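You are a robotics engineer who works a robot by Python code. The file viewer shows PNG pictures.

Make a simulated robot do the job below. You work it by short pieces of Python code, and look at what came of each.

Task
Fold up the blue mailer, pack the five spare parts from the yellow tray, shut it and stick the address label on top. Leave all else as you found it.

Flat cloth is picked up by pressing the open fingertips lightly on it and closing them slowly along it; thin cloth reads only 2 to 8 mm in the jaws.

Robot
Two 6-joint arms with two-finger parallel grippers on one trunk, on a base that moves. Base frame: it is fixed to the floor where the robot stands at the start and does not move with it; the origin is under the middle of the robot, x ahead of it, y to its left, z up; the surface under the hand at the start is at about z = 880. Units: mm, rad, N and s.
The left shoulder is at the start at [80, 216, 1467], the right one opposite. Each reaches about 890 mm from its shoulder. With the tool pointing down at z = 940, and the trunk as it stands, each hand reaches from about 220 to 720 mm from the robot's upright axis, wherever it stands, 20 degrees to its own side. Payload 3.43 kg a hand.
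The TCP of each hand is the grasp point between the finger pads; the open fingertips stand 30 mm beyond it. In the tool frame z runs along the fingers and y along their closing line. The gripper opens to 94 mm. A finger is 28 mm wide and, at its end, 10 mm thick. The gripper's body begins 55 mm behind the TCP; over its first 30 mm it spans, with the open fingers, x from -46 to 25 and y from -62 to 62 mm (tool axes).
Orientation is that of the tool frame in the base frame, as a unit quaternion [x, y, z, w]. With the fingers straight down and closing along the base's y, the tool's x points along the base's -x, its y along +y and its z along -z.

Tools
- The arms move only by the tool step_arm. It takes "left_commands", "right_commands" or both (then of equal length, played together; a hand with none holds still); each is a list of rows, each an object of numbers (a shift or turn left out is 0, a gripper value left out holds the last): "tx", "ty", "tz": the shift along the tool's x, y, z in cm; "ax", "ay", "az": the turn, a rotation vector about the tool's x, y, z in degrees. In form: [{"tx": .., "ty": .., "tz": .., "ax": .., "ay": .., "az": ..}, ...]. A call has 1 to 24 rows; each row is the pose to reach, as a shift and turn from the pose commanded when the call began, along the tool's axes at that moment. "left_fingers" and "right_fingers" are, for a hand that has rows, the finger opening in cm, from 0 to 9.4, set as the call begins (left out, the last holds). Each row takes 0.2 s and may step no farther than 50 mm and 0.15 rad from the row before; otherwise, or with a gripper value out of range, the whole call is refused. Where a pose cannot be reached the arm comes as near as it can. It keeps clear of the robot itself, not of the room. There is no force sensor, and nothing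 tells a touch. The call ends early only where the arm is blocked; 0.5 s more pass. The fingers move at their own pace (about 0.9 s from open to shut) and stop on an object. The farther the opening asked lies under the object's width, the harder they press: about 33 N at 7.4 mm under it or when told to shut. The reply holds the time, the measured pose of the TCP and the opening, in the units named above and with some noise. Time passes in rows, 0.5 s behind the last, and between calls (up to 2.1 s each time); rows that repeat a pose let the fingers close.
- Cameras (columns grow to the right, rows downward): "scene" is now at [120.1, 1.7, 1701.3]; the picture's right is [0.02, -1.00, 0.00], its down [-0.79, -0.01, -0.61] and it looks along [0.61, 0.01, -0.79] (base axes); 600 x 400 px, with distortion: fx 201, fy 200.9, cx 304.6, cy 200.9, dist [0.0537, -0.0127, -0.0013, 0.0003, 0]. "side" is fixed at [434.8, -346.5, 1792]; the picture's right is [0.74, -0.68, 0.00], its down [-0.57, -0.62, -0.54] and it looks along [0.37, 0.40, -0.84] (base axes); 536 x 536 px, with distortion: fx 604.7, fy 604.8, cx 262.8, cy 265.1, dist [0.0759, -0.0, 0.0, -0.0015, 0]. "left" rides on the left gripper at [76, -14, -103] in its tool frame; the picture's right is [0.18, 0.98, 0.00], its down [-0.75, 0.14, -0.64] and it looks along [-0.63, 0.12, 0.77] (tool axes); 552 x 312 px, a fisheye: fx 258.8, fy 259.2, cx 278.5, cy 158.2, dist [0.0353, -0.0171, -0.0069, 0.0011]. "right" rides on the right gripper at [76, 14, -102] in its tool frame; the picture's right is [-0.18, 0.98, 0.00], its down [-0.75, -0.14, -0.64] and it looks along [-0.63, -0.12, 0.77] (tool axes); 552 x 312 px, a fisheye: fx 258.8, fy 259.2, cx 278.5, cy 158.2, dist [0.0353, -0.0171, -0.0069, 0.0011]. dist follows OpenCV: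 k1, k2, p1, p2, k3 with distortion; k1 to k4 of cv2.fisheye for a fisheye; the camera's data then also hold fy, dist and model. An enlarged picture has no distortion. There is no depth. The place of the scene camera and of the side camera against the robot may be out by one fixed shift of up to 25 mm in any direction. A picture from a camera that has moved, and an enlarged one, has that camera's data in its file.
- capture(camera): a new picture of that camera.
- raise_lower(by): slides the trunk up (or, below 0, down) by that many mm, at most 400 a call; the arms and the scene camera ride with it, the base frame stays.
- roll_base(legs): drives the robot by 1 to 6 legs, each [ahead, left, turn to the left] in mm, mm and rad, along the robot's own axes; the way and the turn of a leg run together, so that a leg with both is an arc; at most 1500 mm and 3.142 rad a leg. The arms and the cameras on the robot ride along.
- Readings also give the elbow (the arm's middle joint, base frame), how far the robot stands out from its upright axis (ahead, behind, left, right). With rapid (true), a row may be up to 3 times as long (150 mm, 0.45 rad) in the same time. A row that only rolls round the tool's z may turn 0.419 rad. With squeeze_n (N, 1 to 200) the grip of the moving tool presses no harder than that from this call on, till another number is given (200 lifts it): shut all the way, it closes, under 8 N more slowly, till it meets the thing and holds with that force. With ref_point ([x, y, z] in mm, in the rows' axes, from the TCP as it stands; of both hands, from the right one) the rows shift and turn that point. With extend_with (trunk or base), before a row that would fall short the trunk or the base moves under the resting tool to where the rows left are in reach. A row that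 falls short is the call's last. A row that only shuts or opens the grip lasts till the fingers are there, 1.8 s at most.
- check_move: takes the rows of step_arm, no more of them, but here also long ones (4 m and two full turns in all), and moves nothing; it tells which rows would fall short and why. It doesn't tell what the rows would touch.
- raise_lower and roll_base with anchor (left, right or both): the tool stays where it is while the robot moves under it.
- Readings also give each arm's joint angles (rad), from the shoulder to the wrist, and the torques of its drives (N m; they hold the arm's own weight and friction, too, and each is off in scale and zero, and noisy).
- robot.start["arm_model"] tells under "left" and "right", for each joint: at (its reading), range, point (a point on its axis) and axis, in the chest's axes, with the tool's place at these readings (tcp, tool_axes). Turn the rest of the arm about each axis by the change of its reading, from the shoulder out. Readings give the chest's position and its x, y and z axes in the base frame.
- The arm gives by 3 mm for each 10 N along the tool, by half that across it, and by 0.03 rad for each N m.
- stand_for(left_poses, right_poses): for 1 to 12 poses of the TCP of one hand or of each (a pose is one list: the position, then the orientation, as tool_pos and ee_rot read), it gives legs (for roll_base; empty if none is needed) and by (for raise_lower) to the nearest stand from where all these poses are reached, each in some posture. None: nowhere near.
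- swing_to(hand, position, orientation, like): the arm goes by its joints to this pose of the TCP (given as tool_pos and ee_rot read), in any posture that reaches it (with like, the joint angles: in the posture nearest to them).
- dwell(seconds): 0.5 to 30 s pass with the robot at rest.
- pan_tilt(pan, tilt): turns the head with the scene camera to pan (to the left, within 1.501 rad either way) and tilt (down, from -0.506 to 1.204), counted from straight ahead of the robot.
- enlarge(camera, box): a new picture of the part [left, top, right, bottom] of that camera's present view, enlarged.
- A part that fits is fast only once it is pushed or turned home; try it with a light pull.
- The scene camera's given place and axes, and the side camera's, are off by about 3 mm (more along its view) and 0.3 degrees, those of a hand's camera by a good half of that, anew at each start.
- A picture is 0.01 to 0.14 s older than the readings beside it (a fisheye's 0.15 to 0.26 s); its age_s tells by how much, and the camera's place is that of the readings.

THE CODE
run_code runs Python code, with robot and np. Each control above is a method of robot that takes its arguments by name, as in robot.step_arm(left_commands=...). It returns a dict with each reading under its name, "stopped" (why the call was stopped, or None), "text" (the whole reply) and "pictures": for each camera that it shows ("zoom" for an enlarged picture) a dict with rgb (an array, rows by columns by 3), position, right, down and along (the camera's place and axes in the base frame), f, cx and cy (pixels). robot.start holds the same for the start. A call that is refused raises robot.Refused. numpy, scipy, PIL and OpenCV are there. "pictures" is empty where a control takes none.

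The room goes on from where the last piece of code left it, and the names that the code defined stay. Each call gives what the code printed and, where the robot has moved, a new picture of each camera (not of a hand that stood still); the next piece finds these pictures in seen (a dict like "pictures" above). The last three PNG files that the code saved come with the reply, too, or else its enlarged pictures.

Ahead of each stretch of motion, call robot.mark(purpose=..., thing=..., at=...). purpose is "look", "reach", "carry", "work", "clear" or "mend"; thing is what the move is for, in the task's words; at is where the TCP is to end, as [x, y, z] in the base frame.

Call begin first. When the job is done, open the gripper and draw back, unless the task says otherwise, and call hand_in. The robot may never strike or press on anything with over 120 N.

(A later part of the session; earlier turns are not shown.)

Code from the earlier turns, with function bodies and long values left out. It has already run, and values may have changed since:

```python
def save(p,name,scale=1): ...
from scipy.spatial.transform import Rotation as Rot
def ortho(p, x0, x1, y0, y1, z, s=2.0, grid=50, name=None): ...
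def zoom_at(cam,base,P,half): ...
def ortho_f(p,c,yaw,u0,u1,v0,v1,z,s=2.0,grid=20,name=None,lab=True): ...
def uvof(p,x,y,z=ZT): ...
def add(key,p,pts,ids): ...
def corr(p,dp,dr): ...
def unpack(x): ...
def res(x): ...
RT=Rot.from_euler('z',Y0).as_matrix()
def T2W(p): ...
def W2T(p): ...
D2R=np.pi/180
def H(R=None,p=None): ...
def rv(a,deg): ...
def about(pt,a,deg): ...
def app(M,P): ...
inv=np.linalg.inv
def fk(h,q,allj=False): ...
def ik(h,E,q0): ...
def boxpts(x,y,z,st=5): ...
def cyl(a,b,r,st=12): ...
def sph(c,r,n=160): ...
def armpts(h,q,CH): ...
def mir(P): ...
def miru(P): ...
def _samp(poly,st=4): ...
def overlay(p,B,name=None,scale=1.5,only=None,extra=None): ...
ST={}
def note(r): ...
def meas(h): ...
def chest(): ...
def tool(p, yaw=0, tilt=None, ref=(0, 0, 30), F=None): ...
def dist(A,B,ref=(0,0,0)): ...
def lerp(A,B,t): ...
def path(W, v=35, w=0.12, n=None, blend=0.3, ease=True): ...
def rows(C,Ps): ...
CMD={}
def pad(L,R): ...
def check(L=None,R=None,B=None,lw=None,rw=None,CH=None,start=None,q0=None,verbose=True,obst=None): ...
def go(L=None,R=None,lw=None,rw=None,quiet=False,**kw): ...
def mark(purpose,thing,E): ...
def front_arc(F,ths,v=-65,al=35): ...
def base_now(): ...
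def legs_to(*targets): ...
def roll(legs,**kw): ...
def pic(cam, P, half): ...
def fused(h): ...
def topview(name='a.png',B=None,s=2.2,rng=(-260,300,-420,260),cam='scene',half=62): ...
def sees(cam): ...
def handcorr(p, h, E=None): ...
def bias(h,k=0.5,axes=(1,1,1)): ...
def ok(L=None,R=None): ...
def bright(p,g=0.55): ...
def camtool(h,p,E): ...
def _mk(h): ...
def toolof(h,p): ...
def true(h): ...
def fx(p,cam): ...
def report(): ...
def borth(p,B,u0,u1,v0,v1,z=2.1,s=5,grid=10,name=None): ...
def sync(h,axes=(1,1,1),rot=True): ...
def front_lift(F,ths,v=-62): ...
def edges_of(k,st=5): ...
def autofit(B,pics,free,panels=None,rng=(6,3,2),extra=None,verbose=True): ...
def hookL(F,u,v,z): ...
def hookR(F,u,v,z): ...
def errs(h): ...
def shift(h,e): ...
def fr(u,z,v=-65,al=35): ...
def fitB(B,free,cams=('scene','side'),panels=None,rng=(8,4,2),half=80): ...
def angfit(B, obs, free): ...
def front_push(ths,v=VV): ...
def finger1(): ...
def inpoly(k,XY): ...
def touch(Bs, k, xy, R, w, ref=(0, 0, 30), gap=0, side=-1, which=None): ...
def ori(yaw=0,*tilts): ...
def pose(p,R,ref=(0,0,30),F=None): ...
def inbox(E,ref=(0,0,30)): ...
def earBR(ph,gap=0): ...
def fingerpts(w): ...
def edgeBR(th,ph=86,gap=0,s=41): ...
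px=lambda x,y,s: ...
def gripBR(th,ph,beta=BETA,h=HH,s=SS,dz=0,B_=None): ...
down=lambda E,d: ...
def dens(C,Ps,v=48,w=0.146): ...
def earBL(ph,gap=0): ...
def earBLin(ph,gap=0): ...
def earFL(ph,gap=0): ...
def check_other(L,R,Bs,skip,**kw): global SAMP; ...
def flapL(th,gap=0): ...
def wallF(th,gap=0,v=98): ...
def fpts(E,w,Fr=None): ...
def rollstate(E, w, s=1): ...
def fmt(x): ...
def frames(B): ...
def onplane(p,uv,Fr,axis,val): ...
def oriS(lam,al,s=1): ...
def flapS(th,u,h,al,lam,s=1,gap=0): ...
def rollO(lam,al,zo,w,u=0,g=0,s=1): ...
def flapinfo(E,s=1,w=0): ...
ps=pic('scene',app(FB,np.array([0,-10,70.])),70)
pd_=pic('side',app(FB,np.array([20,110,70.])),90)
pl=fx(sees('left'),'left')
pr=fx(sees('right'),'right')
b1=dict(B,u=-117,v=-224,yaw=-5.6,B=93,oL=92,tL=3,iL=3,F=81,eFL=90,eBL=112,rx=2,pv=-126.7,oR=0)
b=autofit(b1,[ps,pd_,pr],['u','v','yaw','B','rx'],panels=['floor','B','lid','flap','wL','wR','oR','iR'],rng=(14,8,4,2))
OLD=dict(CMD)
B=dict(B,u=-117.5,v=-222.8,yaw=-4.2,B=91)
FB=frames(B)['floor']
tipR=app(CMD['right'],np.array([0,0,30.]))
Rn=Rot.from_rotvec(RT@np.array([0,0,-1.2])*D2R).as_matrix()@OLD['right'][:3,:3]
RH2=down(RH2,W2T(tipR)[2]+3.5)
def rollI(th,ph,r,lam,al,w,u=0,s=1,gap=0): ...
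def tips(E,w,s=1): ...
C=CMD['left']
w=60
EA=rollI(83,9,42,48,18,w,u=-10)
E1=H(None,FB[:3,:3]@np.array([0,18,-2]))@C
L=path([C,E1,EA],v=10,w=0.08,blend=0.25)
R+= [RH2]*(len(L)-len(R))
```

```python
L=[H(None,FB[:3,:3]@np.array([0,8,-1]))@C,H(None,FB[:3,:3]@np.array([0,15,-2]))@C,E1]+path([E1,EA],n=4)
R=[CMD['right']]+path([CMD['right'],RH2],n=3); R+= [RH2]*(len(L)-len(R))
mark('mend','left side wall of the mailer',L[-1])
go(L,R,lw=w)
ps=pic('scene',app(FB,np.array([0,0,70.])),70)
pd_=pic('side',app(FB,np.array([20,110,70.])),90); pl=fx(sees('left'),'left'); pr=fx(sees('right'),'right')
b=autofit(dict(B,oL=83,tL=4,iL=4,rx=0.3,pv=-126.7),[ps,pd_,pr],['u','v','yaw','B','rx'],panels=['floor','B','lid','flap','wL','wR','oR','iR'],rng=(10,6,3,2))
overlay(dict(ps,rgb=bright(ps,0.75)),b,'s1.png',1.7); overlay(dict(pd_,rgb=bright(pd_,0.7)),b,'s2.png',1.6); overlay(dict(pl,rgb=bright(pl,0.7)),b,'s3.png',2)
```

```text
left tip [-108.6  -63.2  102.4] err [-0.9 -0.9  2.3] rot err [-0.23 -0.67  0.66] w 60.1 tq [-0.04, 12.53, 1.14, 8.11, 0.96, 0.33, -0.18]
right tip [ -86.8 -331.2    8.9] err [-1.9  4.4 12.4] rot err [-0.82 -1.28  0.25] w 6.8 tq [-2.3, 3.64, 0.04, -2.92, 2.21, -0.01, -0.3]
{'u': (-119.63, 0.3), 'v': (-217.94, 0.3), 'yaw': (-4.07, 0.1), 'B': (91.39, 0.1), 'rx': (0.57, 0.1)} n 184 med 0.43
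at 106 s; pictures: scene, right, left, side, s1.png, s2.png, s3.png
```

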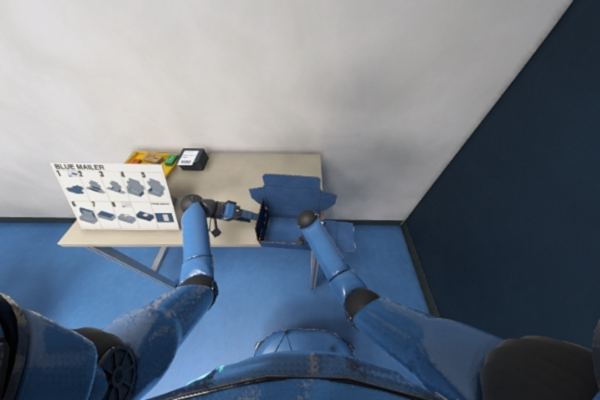

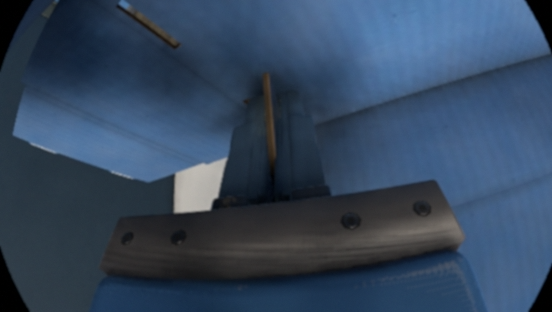

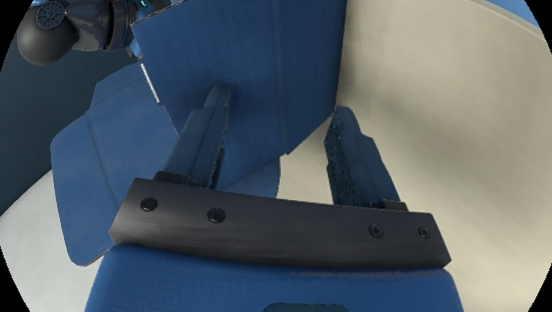

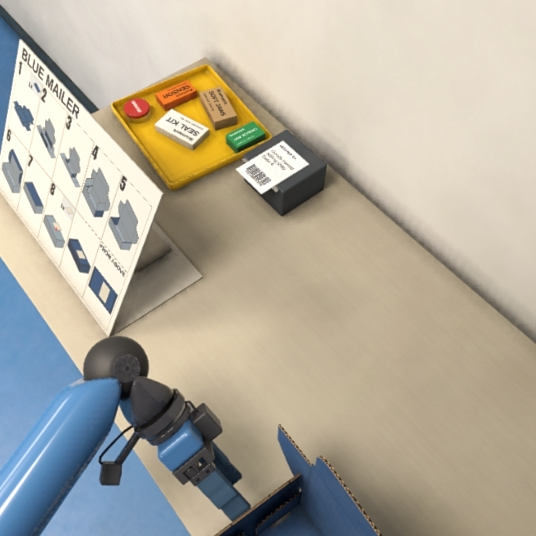

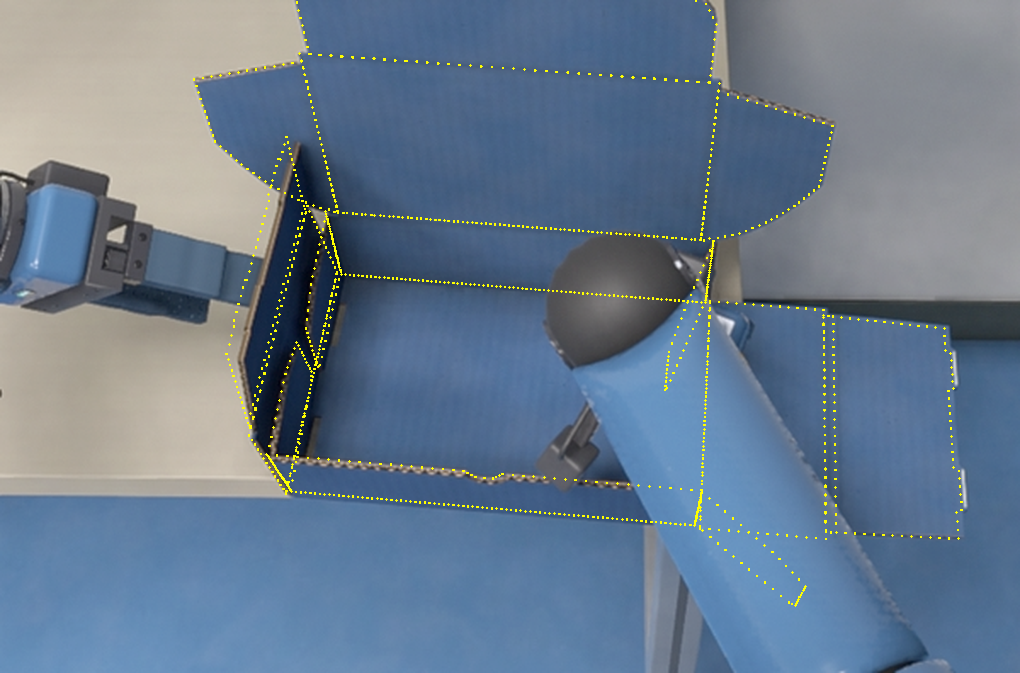

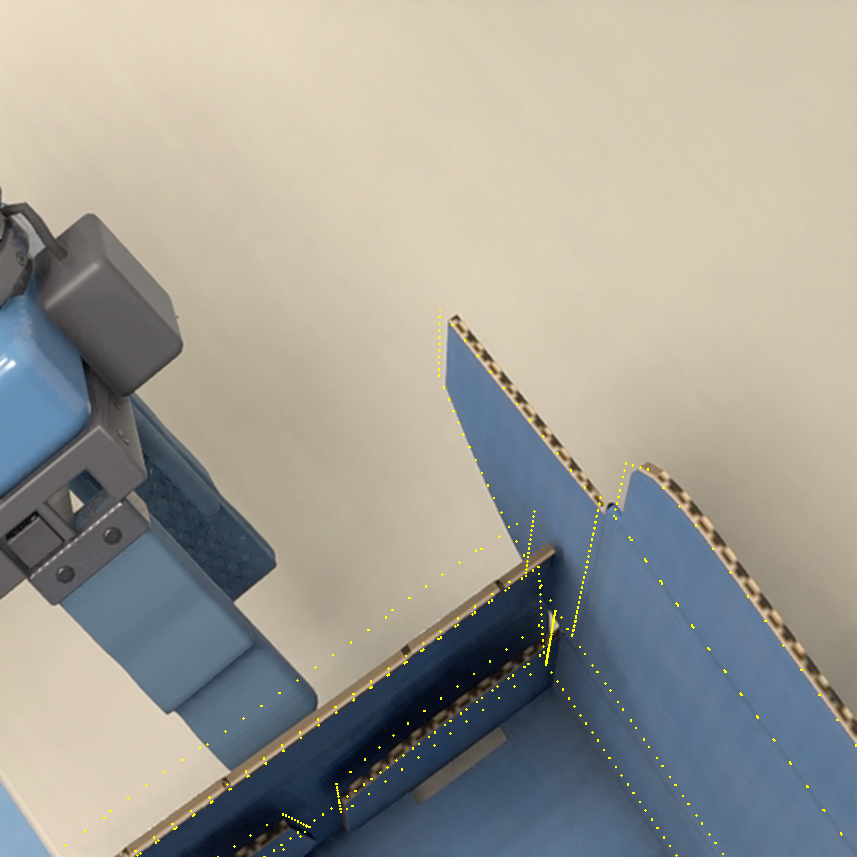

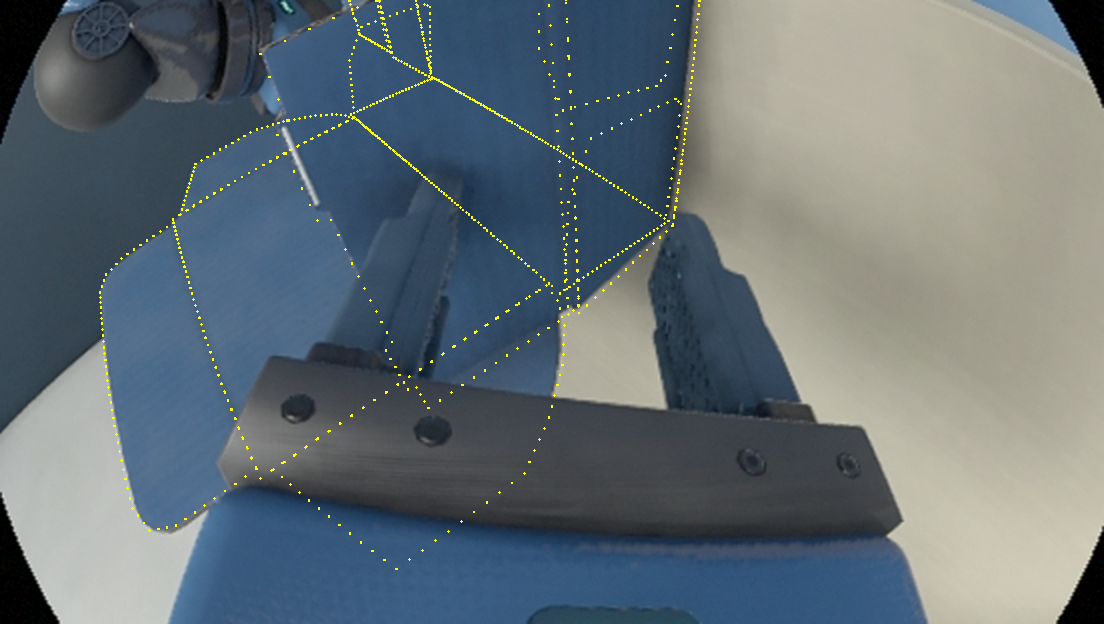

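```python
b2=autofit(dict(b,oL=84.5,tL=7,iL=7),[ps,pl],['oL','iL'],panels=['oL','iL'],rng=(8,5,3,2))
B=dict(B,u=-119,v=-218,yaw=-4.1,B=91.2); FB=frames(B)['floor']
print(errs('left'),errs('right'))
C=CMD['left']; print(tips(C,w))
W=[C,rollI(88,16,50,48,18,w,u=-9),rollI(89,30,53,47,17,w,u=-8),rollI(89,44,53,46,17,w,u=-7)]
L=path(W,v=7,w=0.08,blend=0.25)
for E in L: a,o=rollstate(E,w); print(tips(E,w),fmt(a),fmt(o))
print(ok(L)); check_other(L,None,dict(B,oL=89),['oL','tL','iL'],lw=w)
```

```text
{'oL': (85.32, 0.3), 'iL': (3.46, 0.6)} n 91 med 0.58
[[-1.221 -1.456  1.151]
 [-1.439 -0.01   0.488]
 [-1.392 -0.897  2.183]] [[-2.401  4.527 12.096]
 [-1.811  4.013 11.585]
 [-2.499  4.764 12.   ]]
((-7.9, 132.8, 124.8), (7.5, 177.3, 77.7))
((-8.2, 129.8, 126.5), (7.2, 174.4, 79.4)) (0.0, 51.7, 2.2) (46.7, 76.8)
((-8.6, 124.4, 129.4), (6.7, 168.9, 82.4)) (6.0, 47.0, -22.0) (42.9, 76.4)
((-8.7, 118.5, 131.4), (6.4, 163.2, 84.4)) (12.5, 46.6, -21.1) (39.1, 76.8)
((-8.5, 112.3, 131.8), (6.3, 157.3, 85.0)) (19.0, 48.5, -20.9) (36.6, 76.7)
((-8.1, 106.1, 130.9), (6.3, 151.4, 84.3)) (25.5, 49.9, -20.5) (27.4, 76.8)
((-7.7, 100.2, 128.7), (6.5, 145.9, 82.4)) (32.5, 50.7, -20.1) (19.8, 76.6)
((-7.2, 94.6, 125.6), (6.9, 140.7, 79.6)) (39.5, 49.4, -20.7) (13.0, 76.3)
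((-7.0, 92.4, 124.2), (7.0, 138.7, 78.4)) (42.0, 49.8, -20.5) (11.0, 76.8)
True
n=8 arm-arm 119.01@7; left -dq -0.02@2; left body-box 39.32@7 wL; left body-z 104.29@0; left fing-box 17.83@7 eFL; left jointmargin 0.25@0 j5; left tip-z 70.48@7; right -dq -0.05@0; right body-box 1.91@7 F; right body-z 61.05@0; right fing-box 0.5@0 eBR; right jointmargin 0.76@0 j5; right tip-z -9.73@7
at 106 s; pictures: scene, side
```

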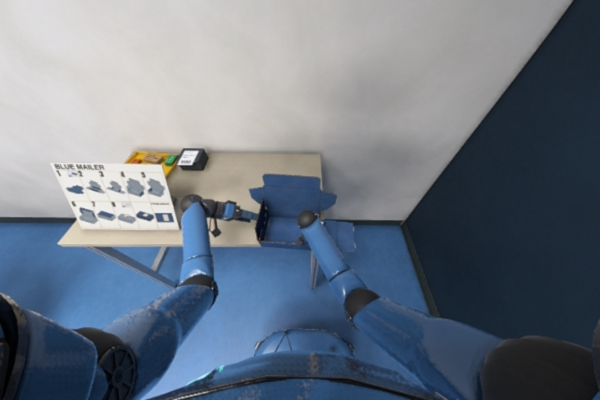

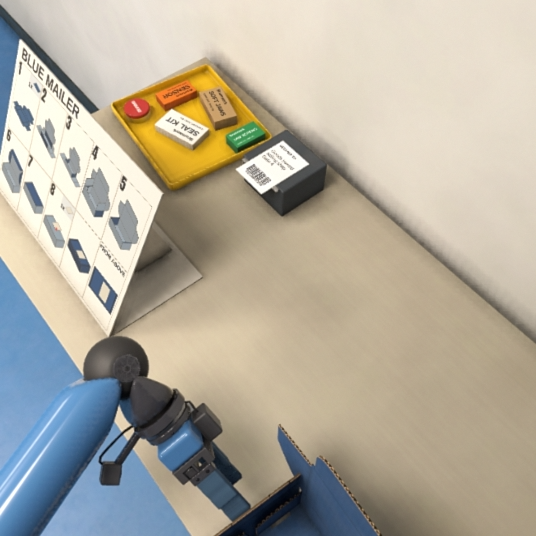

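```python
def look(b0,free=('u','v','yaw','B','rx'),side='left',c=(0,0,70.),panels=('floor','B','lid','flap','wL','wR','oR','iR')):
    global ps,pd_,pl,pr
    ps=pic('scene',app(FB,np.array(c,float)),60)
    pd_=pic('side',app(FB,np.array([20,110,70.])),90); pl=fx(sees('left'),'left'); pr=fx(sees('right'),'right')
    return autofit(b0,[ps,pd_,pr],list(free),panels=list(panels),rng=(10,6,3,2)) if free else b0
def show(b,hand='left',only=None):
    overlay(dict(ps,rgb=bright(ps,0.75)),b,'s1.png',1.6,only=only); overlay(dict(pd_,rgb=bright(pd_,0.7)),b,'s2.png',1.5,only=only)
    p=pl if hand=='left' else pr; overlay(dict(p,rgb=bright(p,0.7)),b,'s3.png',2,only=only)
mark('work','left side wall of the mailer',L[-1])
go(L)
b=look(dict(B,oL=89,tL=21,iL=21,rx=0.3,pv=-126.7)); show(b)
```

```text
left tip [-111.1 -100.9  101. ] err [-0.8  0.7  0.8] rot err [-0.28 -0.29  0.66] w 59.8 tq [-0.94, 11.66, 0.44, 7.15, 1.04, 0.54, -0.28]
right tip [ -86.7 -331.2    8.8] err [-1.8  4.5 12.3] rot err [-0.82 -1.23  0.26] w 6.8 tq [-2.88, 4.09, 0.15, -3.51, 2.2, -0.05, -0.27]
{'u': (-118.98, 0.4), 'v': (-213.63, 0.4), 'yaw': (-3.57, 0.1), 'B': (91.49, 0.1), 'rx': (2.01, 0.2)} n 147 med 0.9
at 108 s; pictures: scene, left, side, s1.png, s2.png, s3.png
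```

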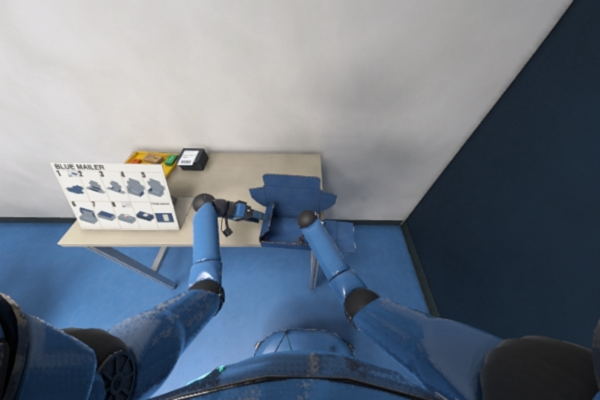

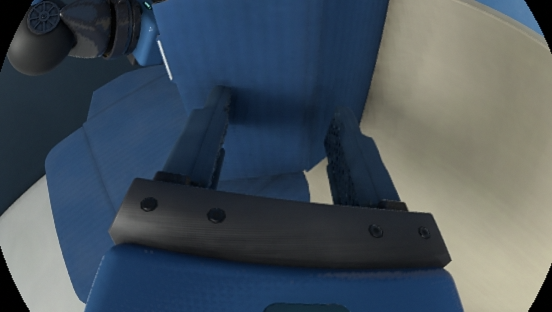

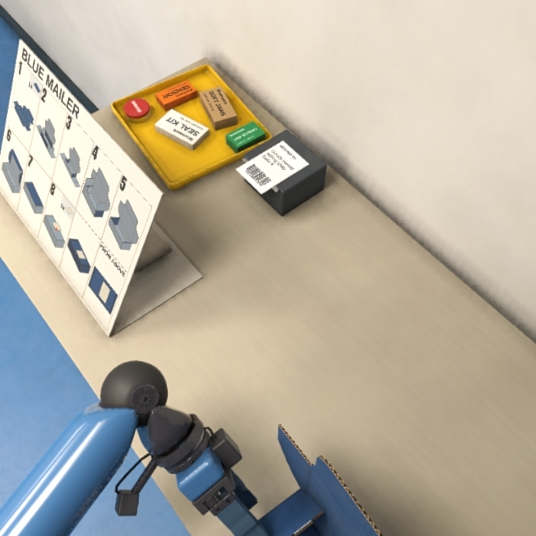

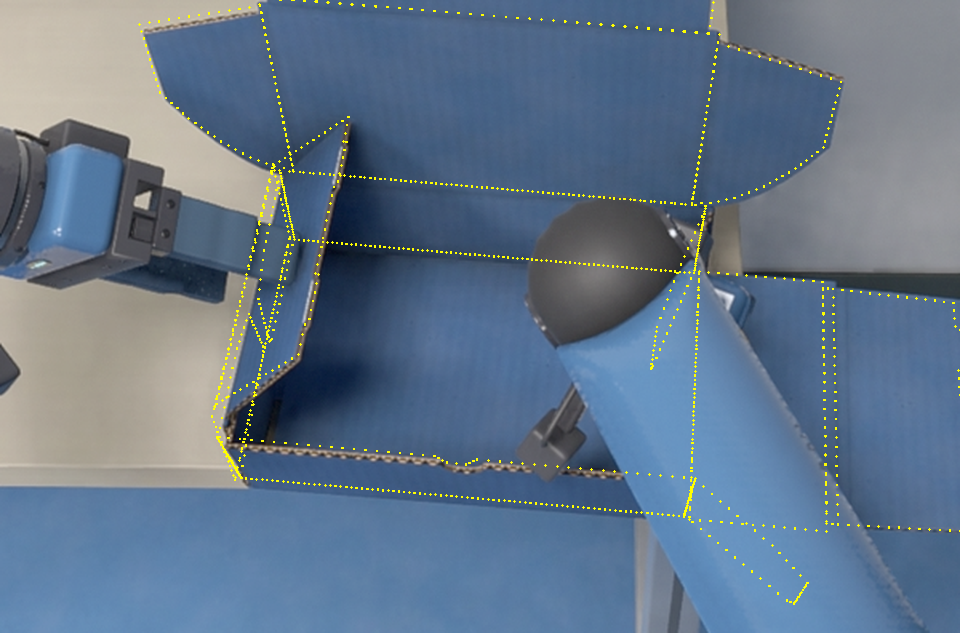

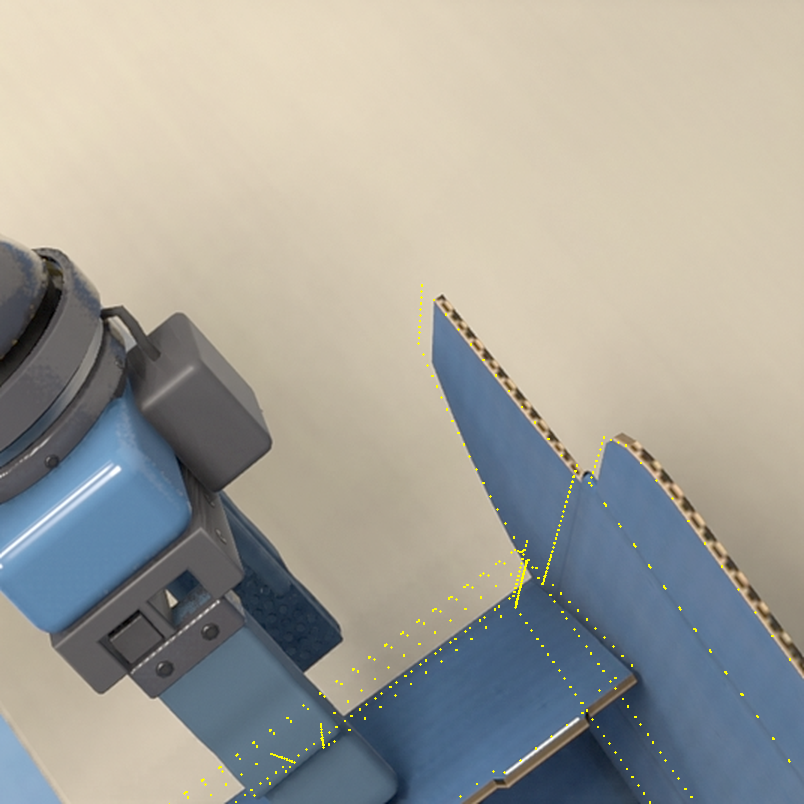

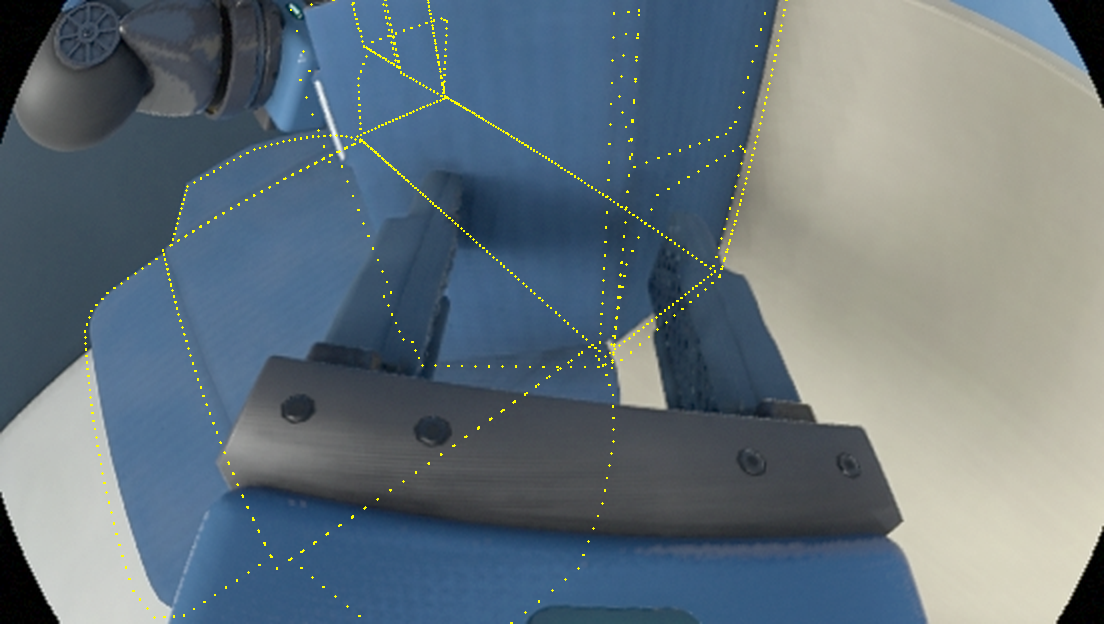

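```python
b=autofit(dict(B,oL=91,tL=20,iL=20),[ps],['u','v','yaw','B'],panels=['floor','B','lid','flap','wL','wR','oR','iR'],rng=(6,3,2))
b=autofit(b,[ps,pl],['oL','iL'],panels=['oL','iL'],rng=(8,5,3,2))
show(b,only=['oL','tL','iL','floor','F','B','eFL','eBL','lid'])
w=54
TAB=[(44,16,68,4,3),(39,15,63,4,2),(32,14,59,4,1.5),(25,12,55,4,1.5),(18,11,49,3,1.5),(14,10,45,2,1.5)]
W2=[rollO(l,a,z,w,u=u,g=g) for l,a,z,u,g in TAB]
L=path([CMD['left']]+W2,v=8,w=0.08)
for E in L: a,o=rollstate(E,w); print(tips(E,w),fmt(a),fmt(o))
print(ok(L)); check_other(L,None,dict(B,oL=90),['oL','tL','iL'],lw=w)
```

```text
{'u': (-119.24, 0.5), 'v': (-219.51, 0.4), 'yaw': (-4.12, 0.1), 'B': (91.3, 0.2)} n 67 med 0.2
{'oL': (90.09, 0.1), 'iL': (90.45, 28.3)} n 90 med 0.3
((-6.7, 92.4, 118.3), (5.7, 134.9, 76.9)) (47.0, 41.4, -19.4) (7.2, 76.9)
((-7.2, 88.4, 110.9), (4.6, 132.0, 70.5)) (57.5, 39.6, -19.9) (4.3, 74.4)
((-6.5, 84.2, 103.0), (4.0, 130.1, 64.8)) (69.5, 39.3, -19.4) (2.4, 68.5)
((-5.1, 80.9, 96.5), (4.0, 129.6, 61.6)) (78.5, 40.1, -18.2) (1.8, 65.1)
((-3.8, 78.1, 90.6), (4.0, 129.3, 59.1)) (86.5, 41.5, -17.0) (1.6, 62.5)
((-2.4, 75.8, 84.7), (4.0, 129.2, 56.8)) (93.5, 43.3, -15.7) (1.5, 59.9)
((-1.4, 73.9, 78.1), (3.8, 129.2, 53.9)) (100.5, 45.4, -14.8) (1.5, 56.8)
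((-0.8, 72.2, 70.7), (3.3, 129.2, 50.5)) (108.0, 48.2, -14.3) (1.5, 53.2)
((-0.6, 70.9, 62.7), (2.4, 129.2, 46.6)) (115.5, 51.7, -14.2) (1.5, 49.2)
((-0.5, 70.4, 59.4), (2.0, 129.2, 45.0)) (118.0, 53.3, -14.2) (1.5, 63.7)
True
n=10 arm-arm 95.14@9; left -dq -0.08@4; left body-box 28.97@9 wL; left body-z 99.17@2; left fing-box 5.72@9 eBL; left jointmargin 0.3@0 j5; left tip-z 41.54@9; right -dq -0.05@0; right body-box 1.91@9 F; right body-z 61.05@0; right fing-box 0.5@0 eBR; right jointmargin 0.76@0 j5; right tip-z -9.73@9
at 108 s; pictures: scene, side, s1.png, s2.png, s3.png
```

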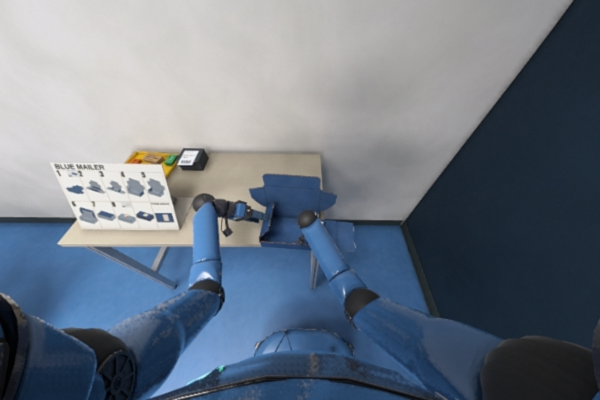

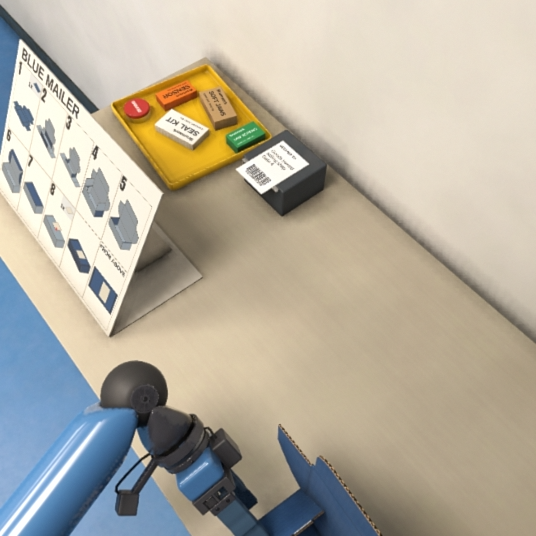

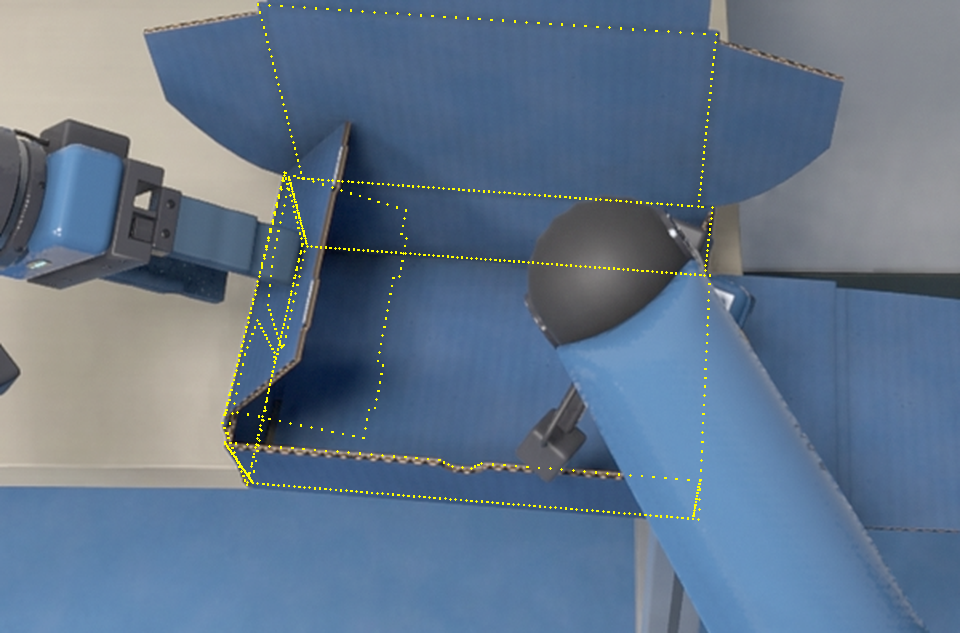

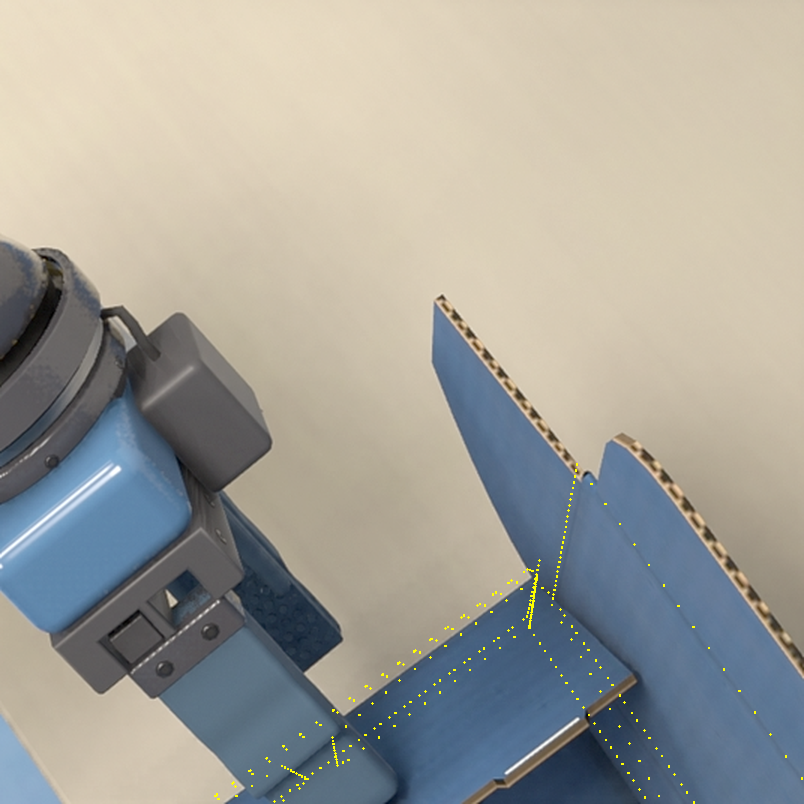

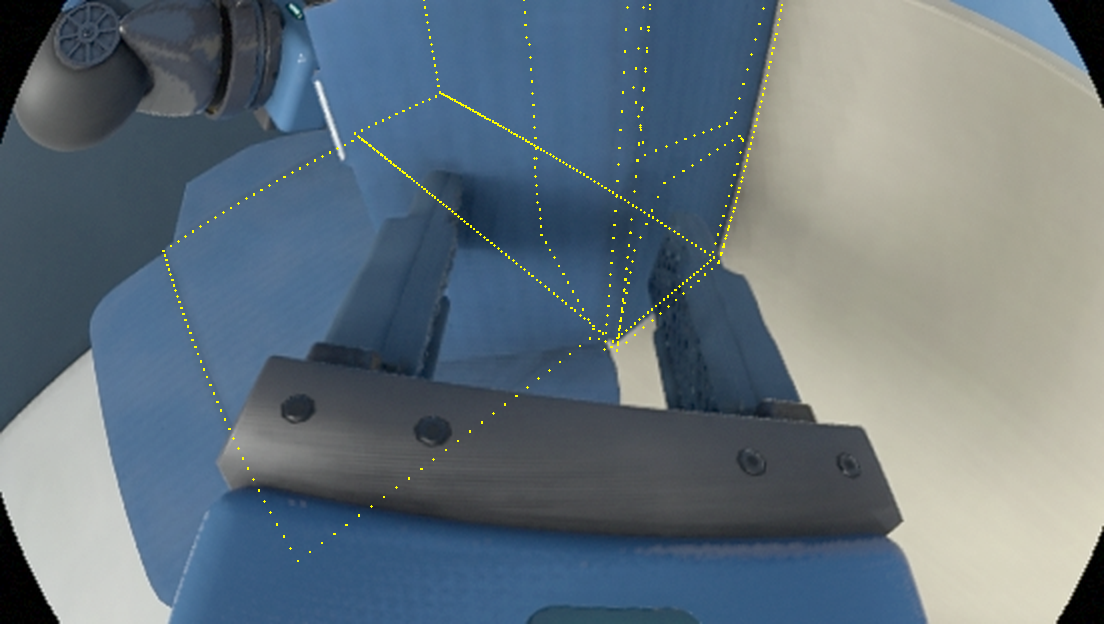

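```python
mark('work','left side wall of the mailer',L[-1])
go(L,lw=w)
b=look(dict(B,v=-219.3,oL=88,tL=58,iL=58),free=()); show(b,only=['oL','tL','iL','floor','F','B','eFL','eBL','lid'])
```

```text
left tip [-110.1 -117.8   54. ] err [ 0.8 -0.9  2.2] rot err [-0.48 -0.46  0.68] w 54.1 tq [-0.61, 10.8, 0.4, 6.45, 0.03, 0.16, -0.25]
right tip [ -86.6 -331.1    8.8] err [-1.7  4.6 12.3] rot err [-0.78 -1.2   0.29] w 6.8 tq [-1.81, 3.85, 0.19, -3.15, 2.04, -0.16, -0.32]
at 111 s; pictures: scene, left, side, s1.png, s2.png, s3.png
```

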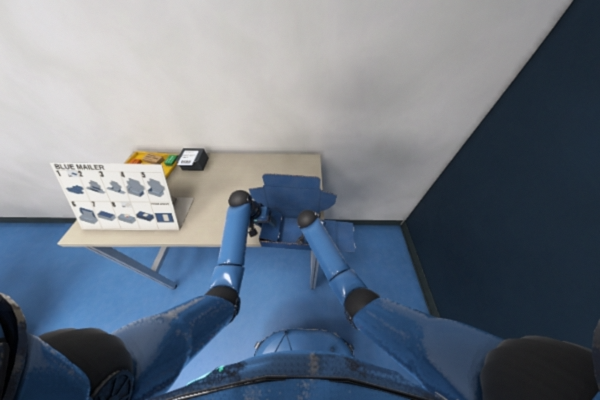

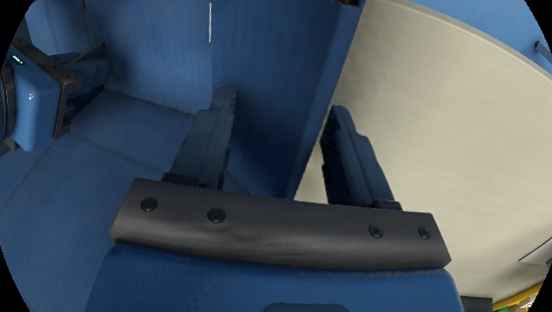

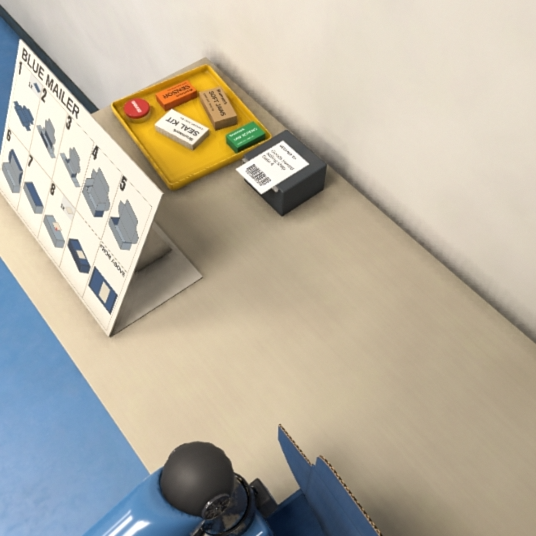

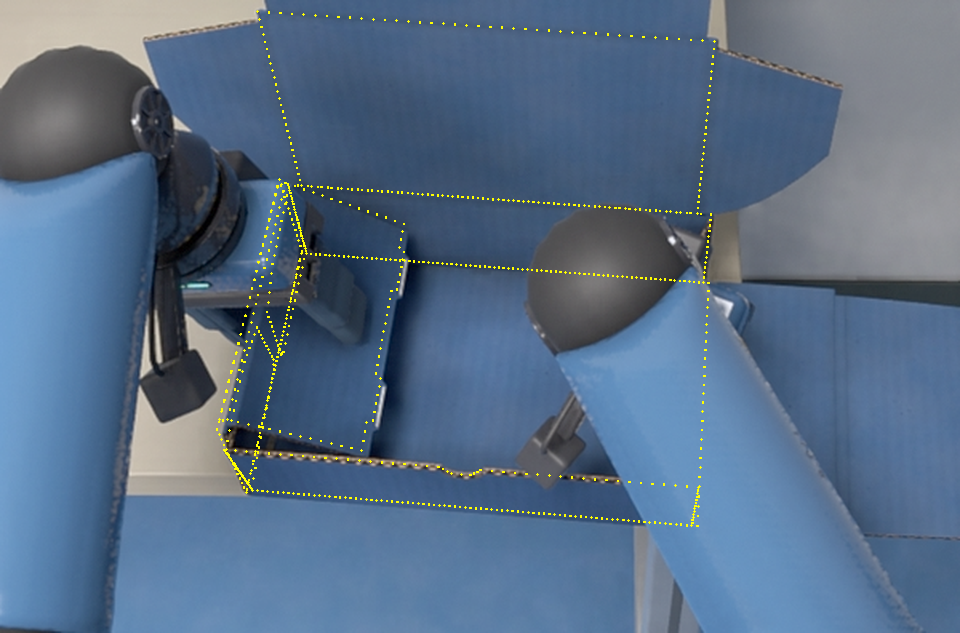

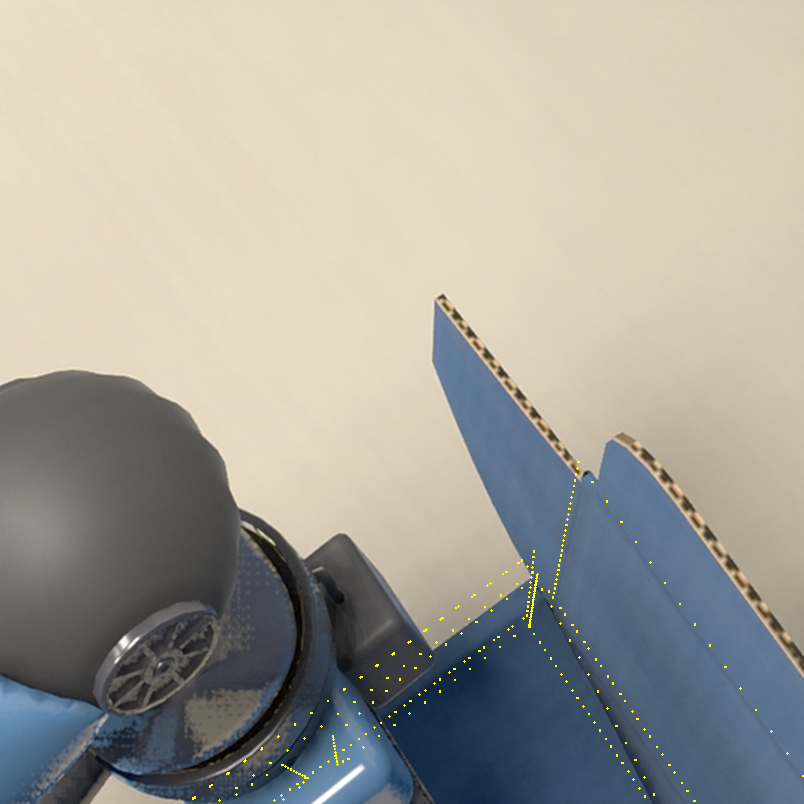

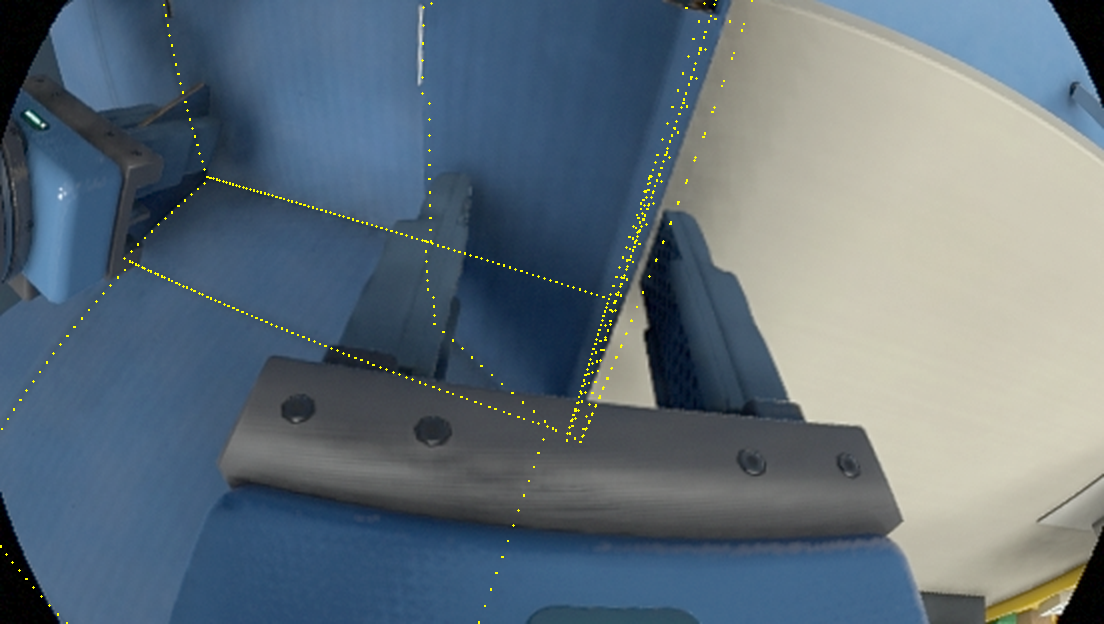

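```python
B=dict(B,v=-219.2); FB=frames(B)['floor']
TAB=[(9,9,40,1,3.5),(5,8,35,1,6),(2,8,30,0,11),(0,8,26,0,16.5),(0,8,23,0,w/2-6.5)]
W2=[rollO(l,a,z,w,u=u,g=g) for l,a,z,u,g in TAB]
L=path([CMD['left']]+W2,v=8,w=0.08)
for E in L: a,o=rollstate(E,w); print(tips(E,w),fmt(a),fmt(o))
print(ok(L)); check_other(L,None,dict(B,oL=90),['oL','tL','iL'],lw=w)
mark('work','left side wall of the mailer',L[-1])
go(L)
b=look(dict(B,oL=90,tL=78,iL=78),free=()); show(b,only=['oL','tL','iL','floor','F','B','lid'])
```

```text
((-0.6, 72.1, 55.0), (1.5, 131.4, 42.7)) (123.0, 53.6, -14.2) (3.1, 61.3)
((-0.2, 73.8, 46.5), (1.0, 133.8, 38.4)) (130.5, 56.5, -14.0) (4.3, 56.7)
((0.1, 77.8, 37.6), (0.7, 138.2, 33.4)) (139.0, 59.0, -13.8) (7.7, 51.4)
((-0.2, 83.3, 30.4), (0.0, 143.9, 28.9)) (147.0, 60.8, -14.0) (12.6, 43.6)
((-0.0, 89.3, 24.7), (0.0, 149.9, 24.7)) (154.5, 62.2, -13.9) (18.2, 42.5)
((-0.0, 91.6, 23.0), (-0.0, 152.2, 23.0)) (157.0, 62.6, -13.9) (20.5, 40.8)
True
n=6 arm-arm 81.08@2; left -dq -0.08@1; left body-box 26.44@5 eFL; left body-z 103.69@5; left fing-box 7.29@0 eFL; left jointmargin 0.39@0 j5; left tip-z 21.05@5; right -dq -0.05@0; right body-box 1.72@0 F; right body-z 61.05@0; right fing-box 0.44@5 floor; right jointmargin 0.76@0 j5; right tip-z -9.73@5
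left tip [-109.3  -97.7   26. ] err [ 0.9 -1.7  3. ] rot err [-0.56 -0.65  0.94] w 54.9 tq [1.47, 9.23, 1.26, 5.83, -0.94, 0.29, -0.3]
right tip [ -86.6 -331.1    8.8] err [-1.7  4.6 12.3] rot err [-0.76 -1.24  0.31] w 6.8 tq [-1.64, 3.31, 0.04, -2.92, 1.83, -0.24, -0.26]
at 112 s; pictures: scene, left, side, s1.png, s2.png, s3.png
```

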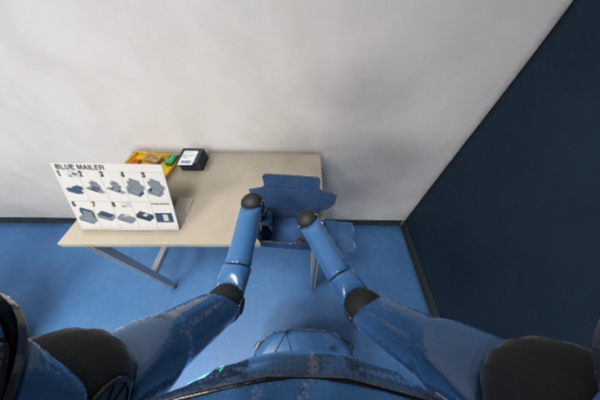

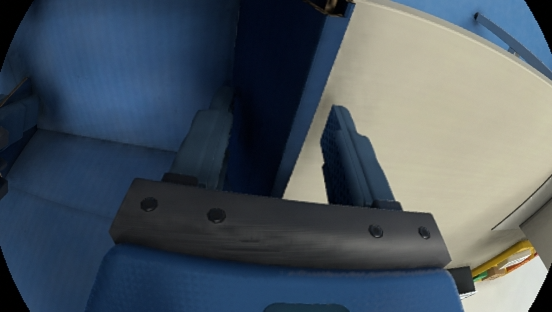

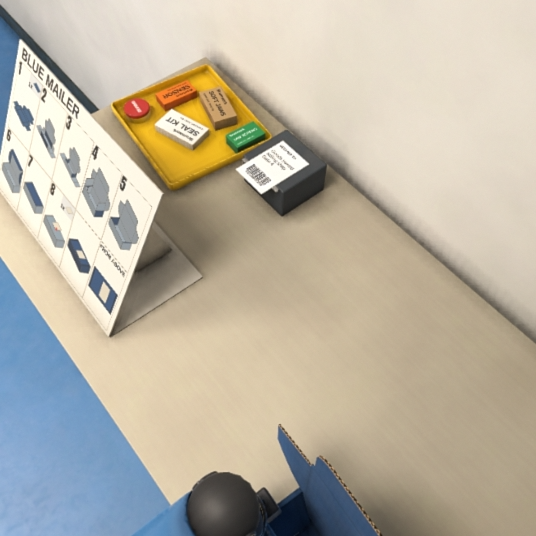

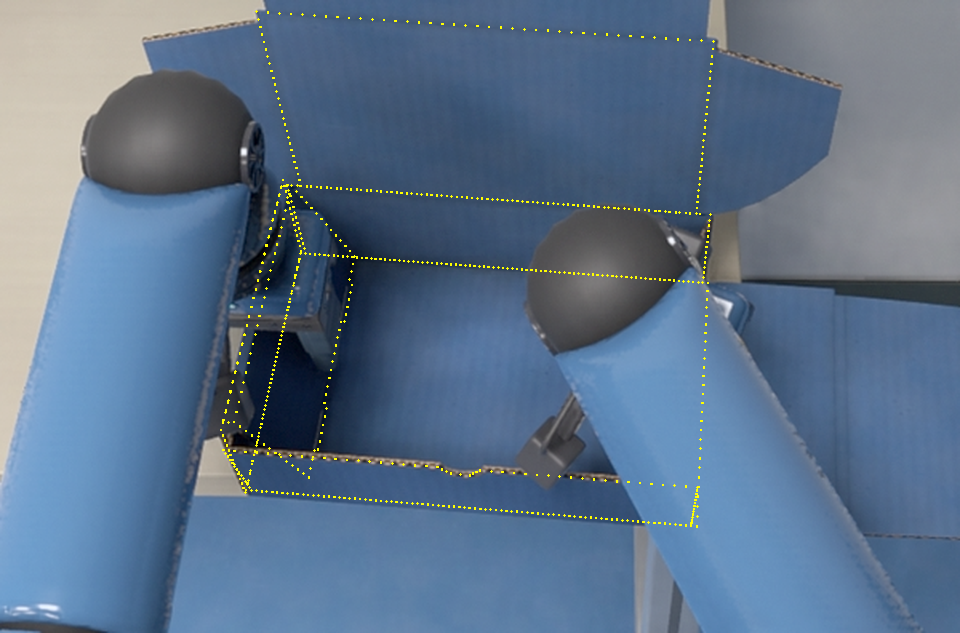

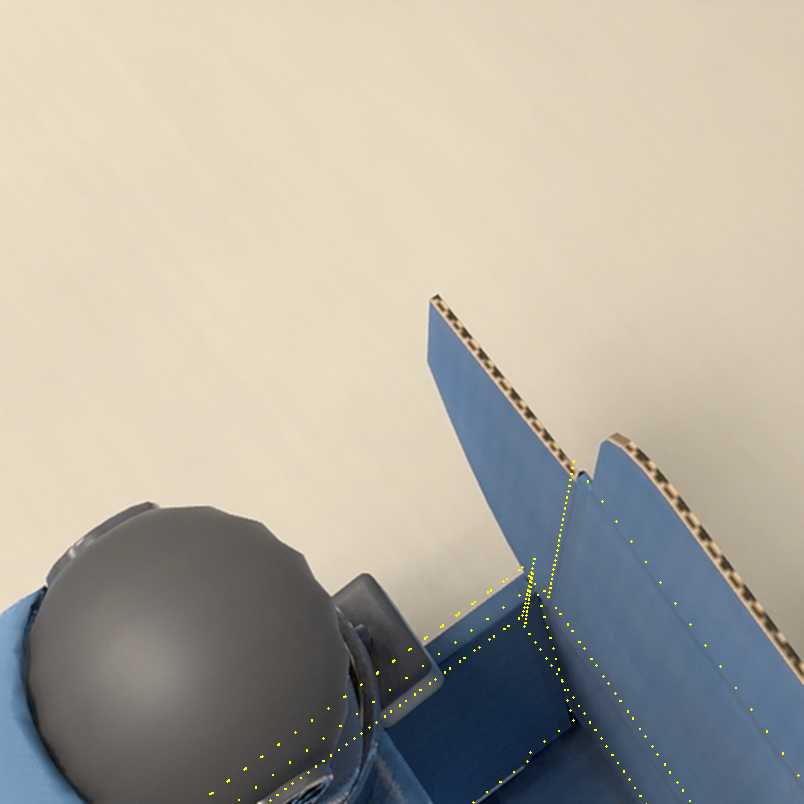

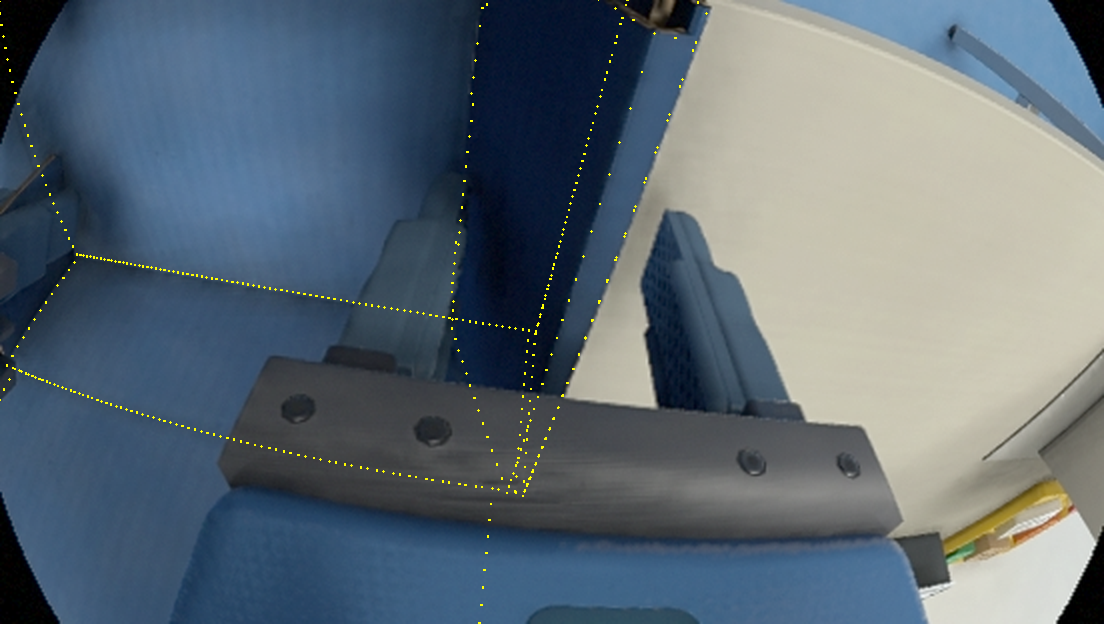

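```python
C=CMD['left']; E=H(None,FB[:3,:3]@np.array([0,0.7,-3]))@C
mark('work','left side wall of the mailer',E)
go(path([C,E],n=2)+[E]*3,lw=0)
b=look(dict(B,oL=90,tL=90,iL=90),free=()); 
save(dict(pl,rgb=bright(pl,0.55)),'s3.png',2)
z=pic('scene',app(FB,np.array([-20,115,30.])),22); save(bright(z,0.55),'s1.png',1.6)
z2=pic('right',app(FB,np.array([0,120,10.])),70); save(bright(z2,0.55),'s2.png',1.6)
```

```text
left tip [-109.3  -97.8   20. ] err [ 0.8 -2.5  0. ] rot err [-0.03 -0.19  0.6 ] w 13.1 tq [2.65, 11.54, 0.99, 8.64, -1.38, 0.59, -0.05]
right tip [ -87.  -330.2    9.2] err [-2.1  5.5 12.7] rot err [-0.65 -1.24  0.43] w 6.8 tq [-0.24, 2.29, 0.22, -3.14, 1.26, -0.83, -0.27]
at 114 s; pictures: scene, left, side, s3.png, s1.png, s2.png
```

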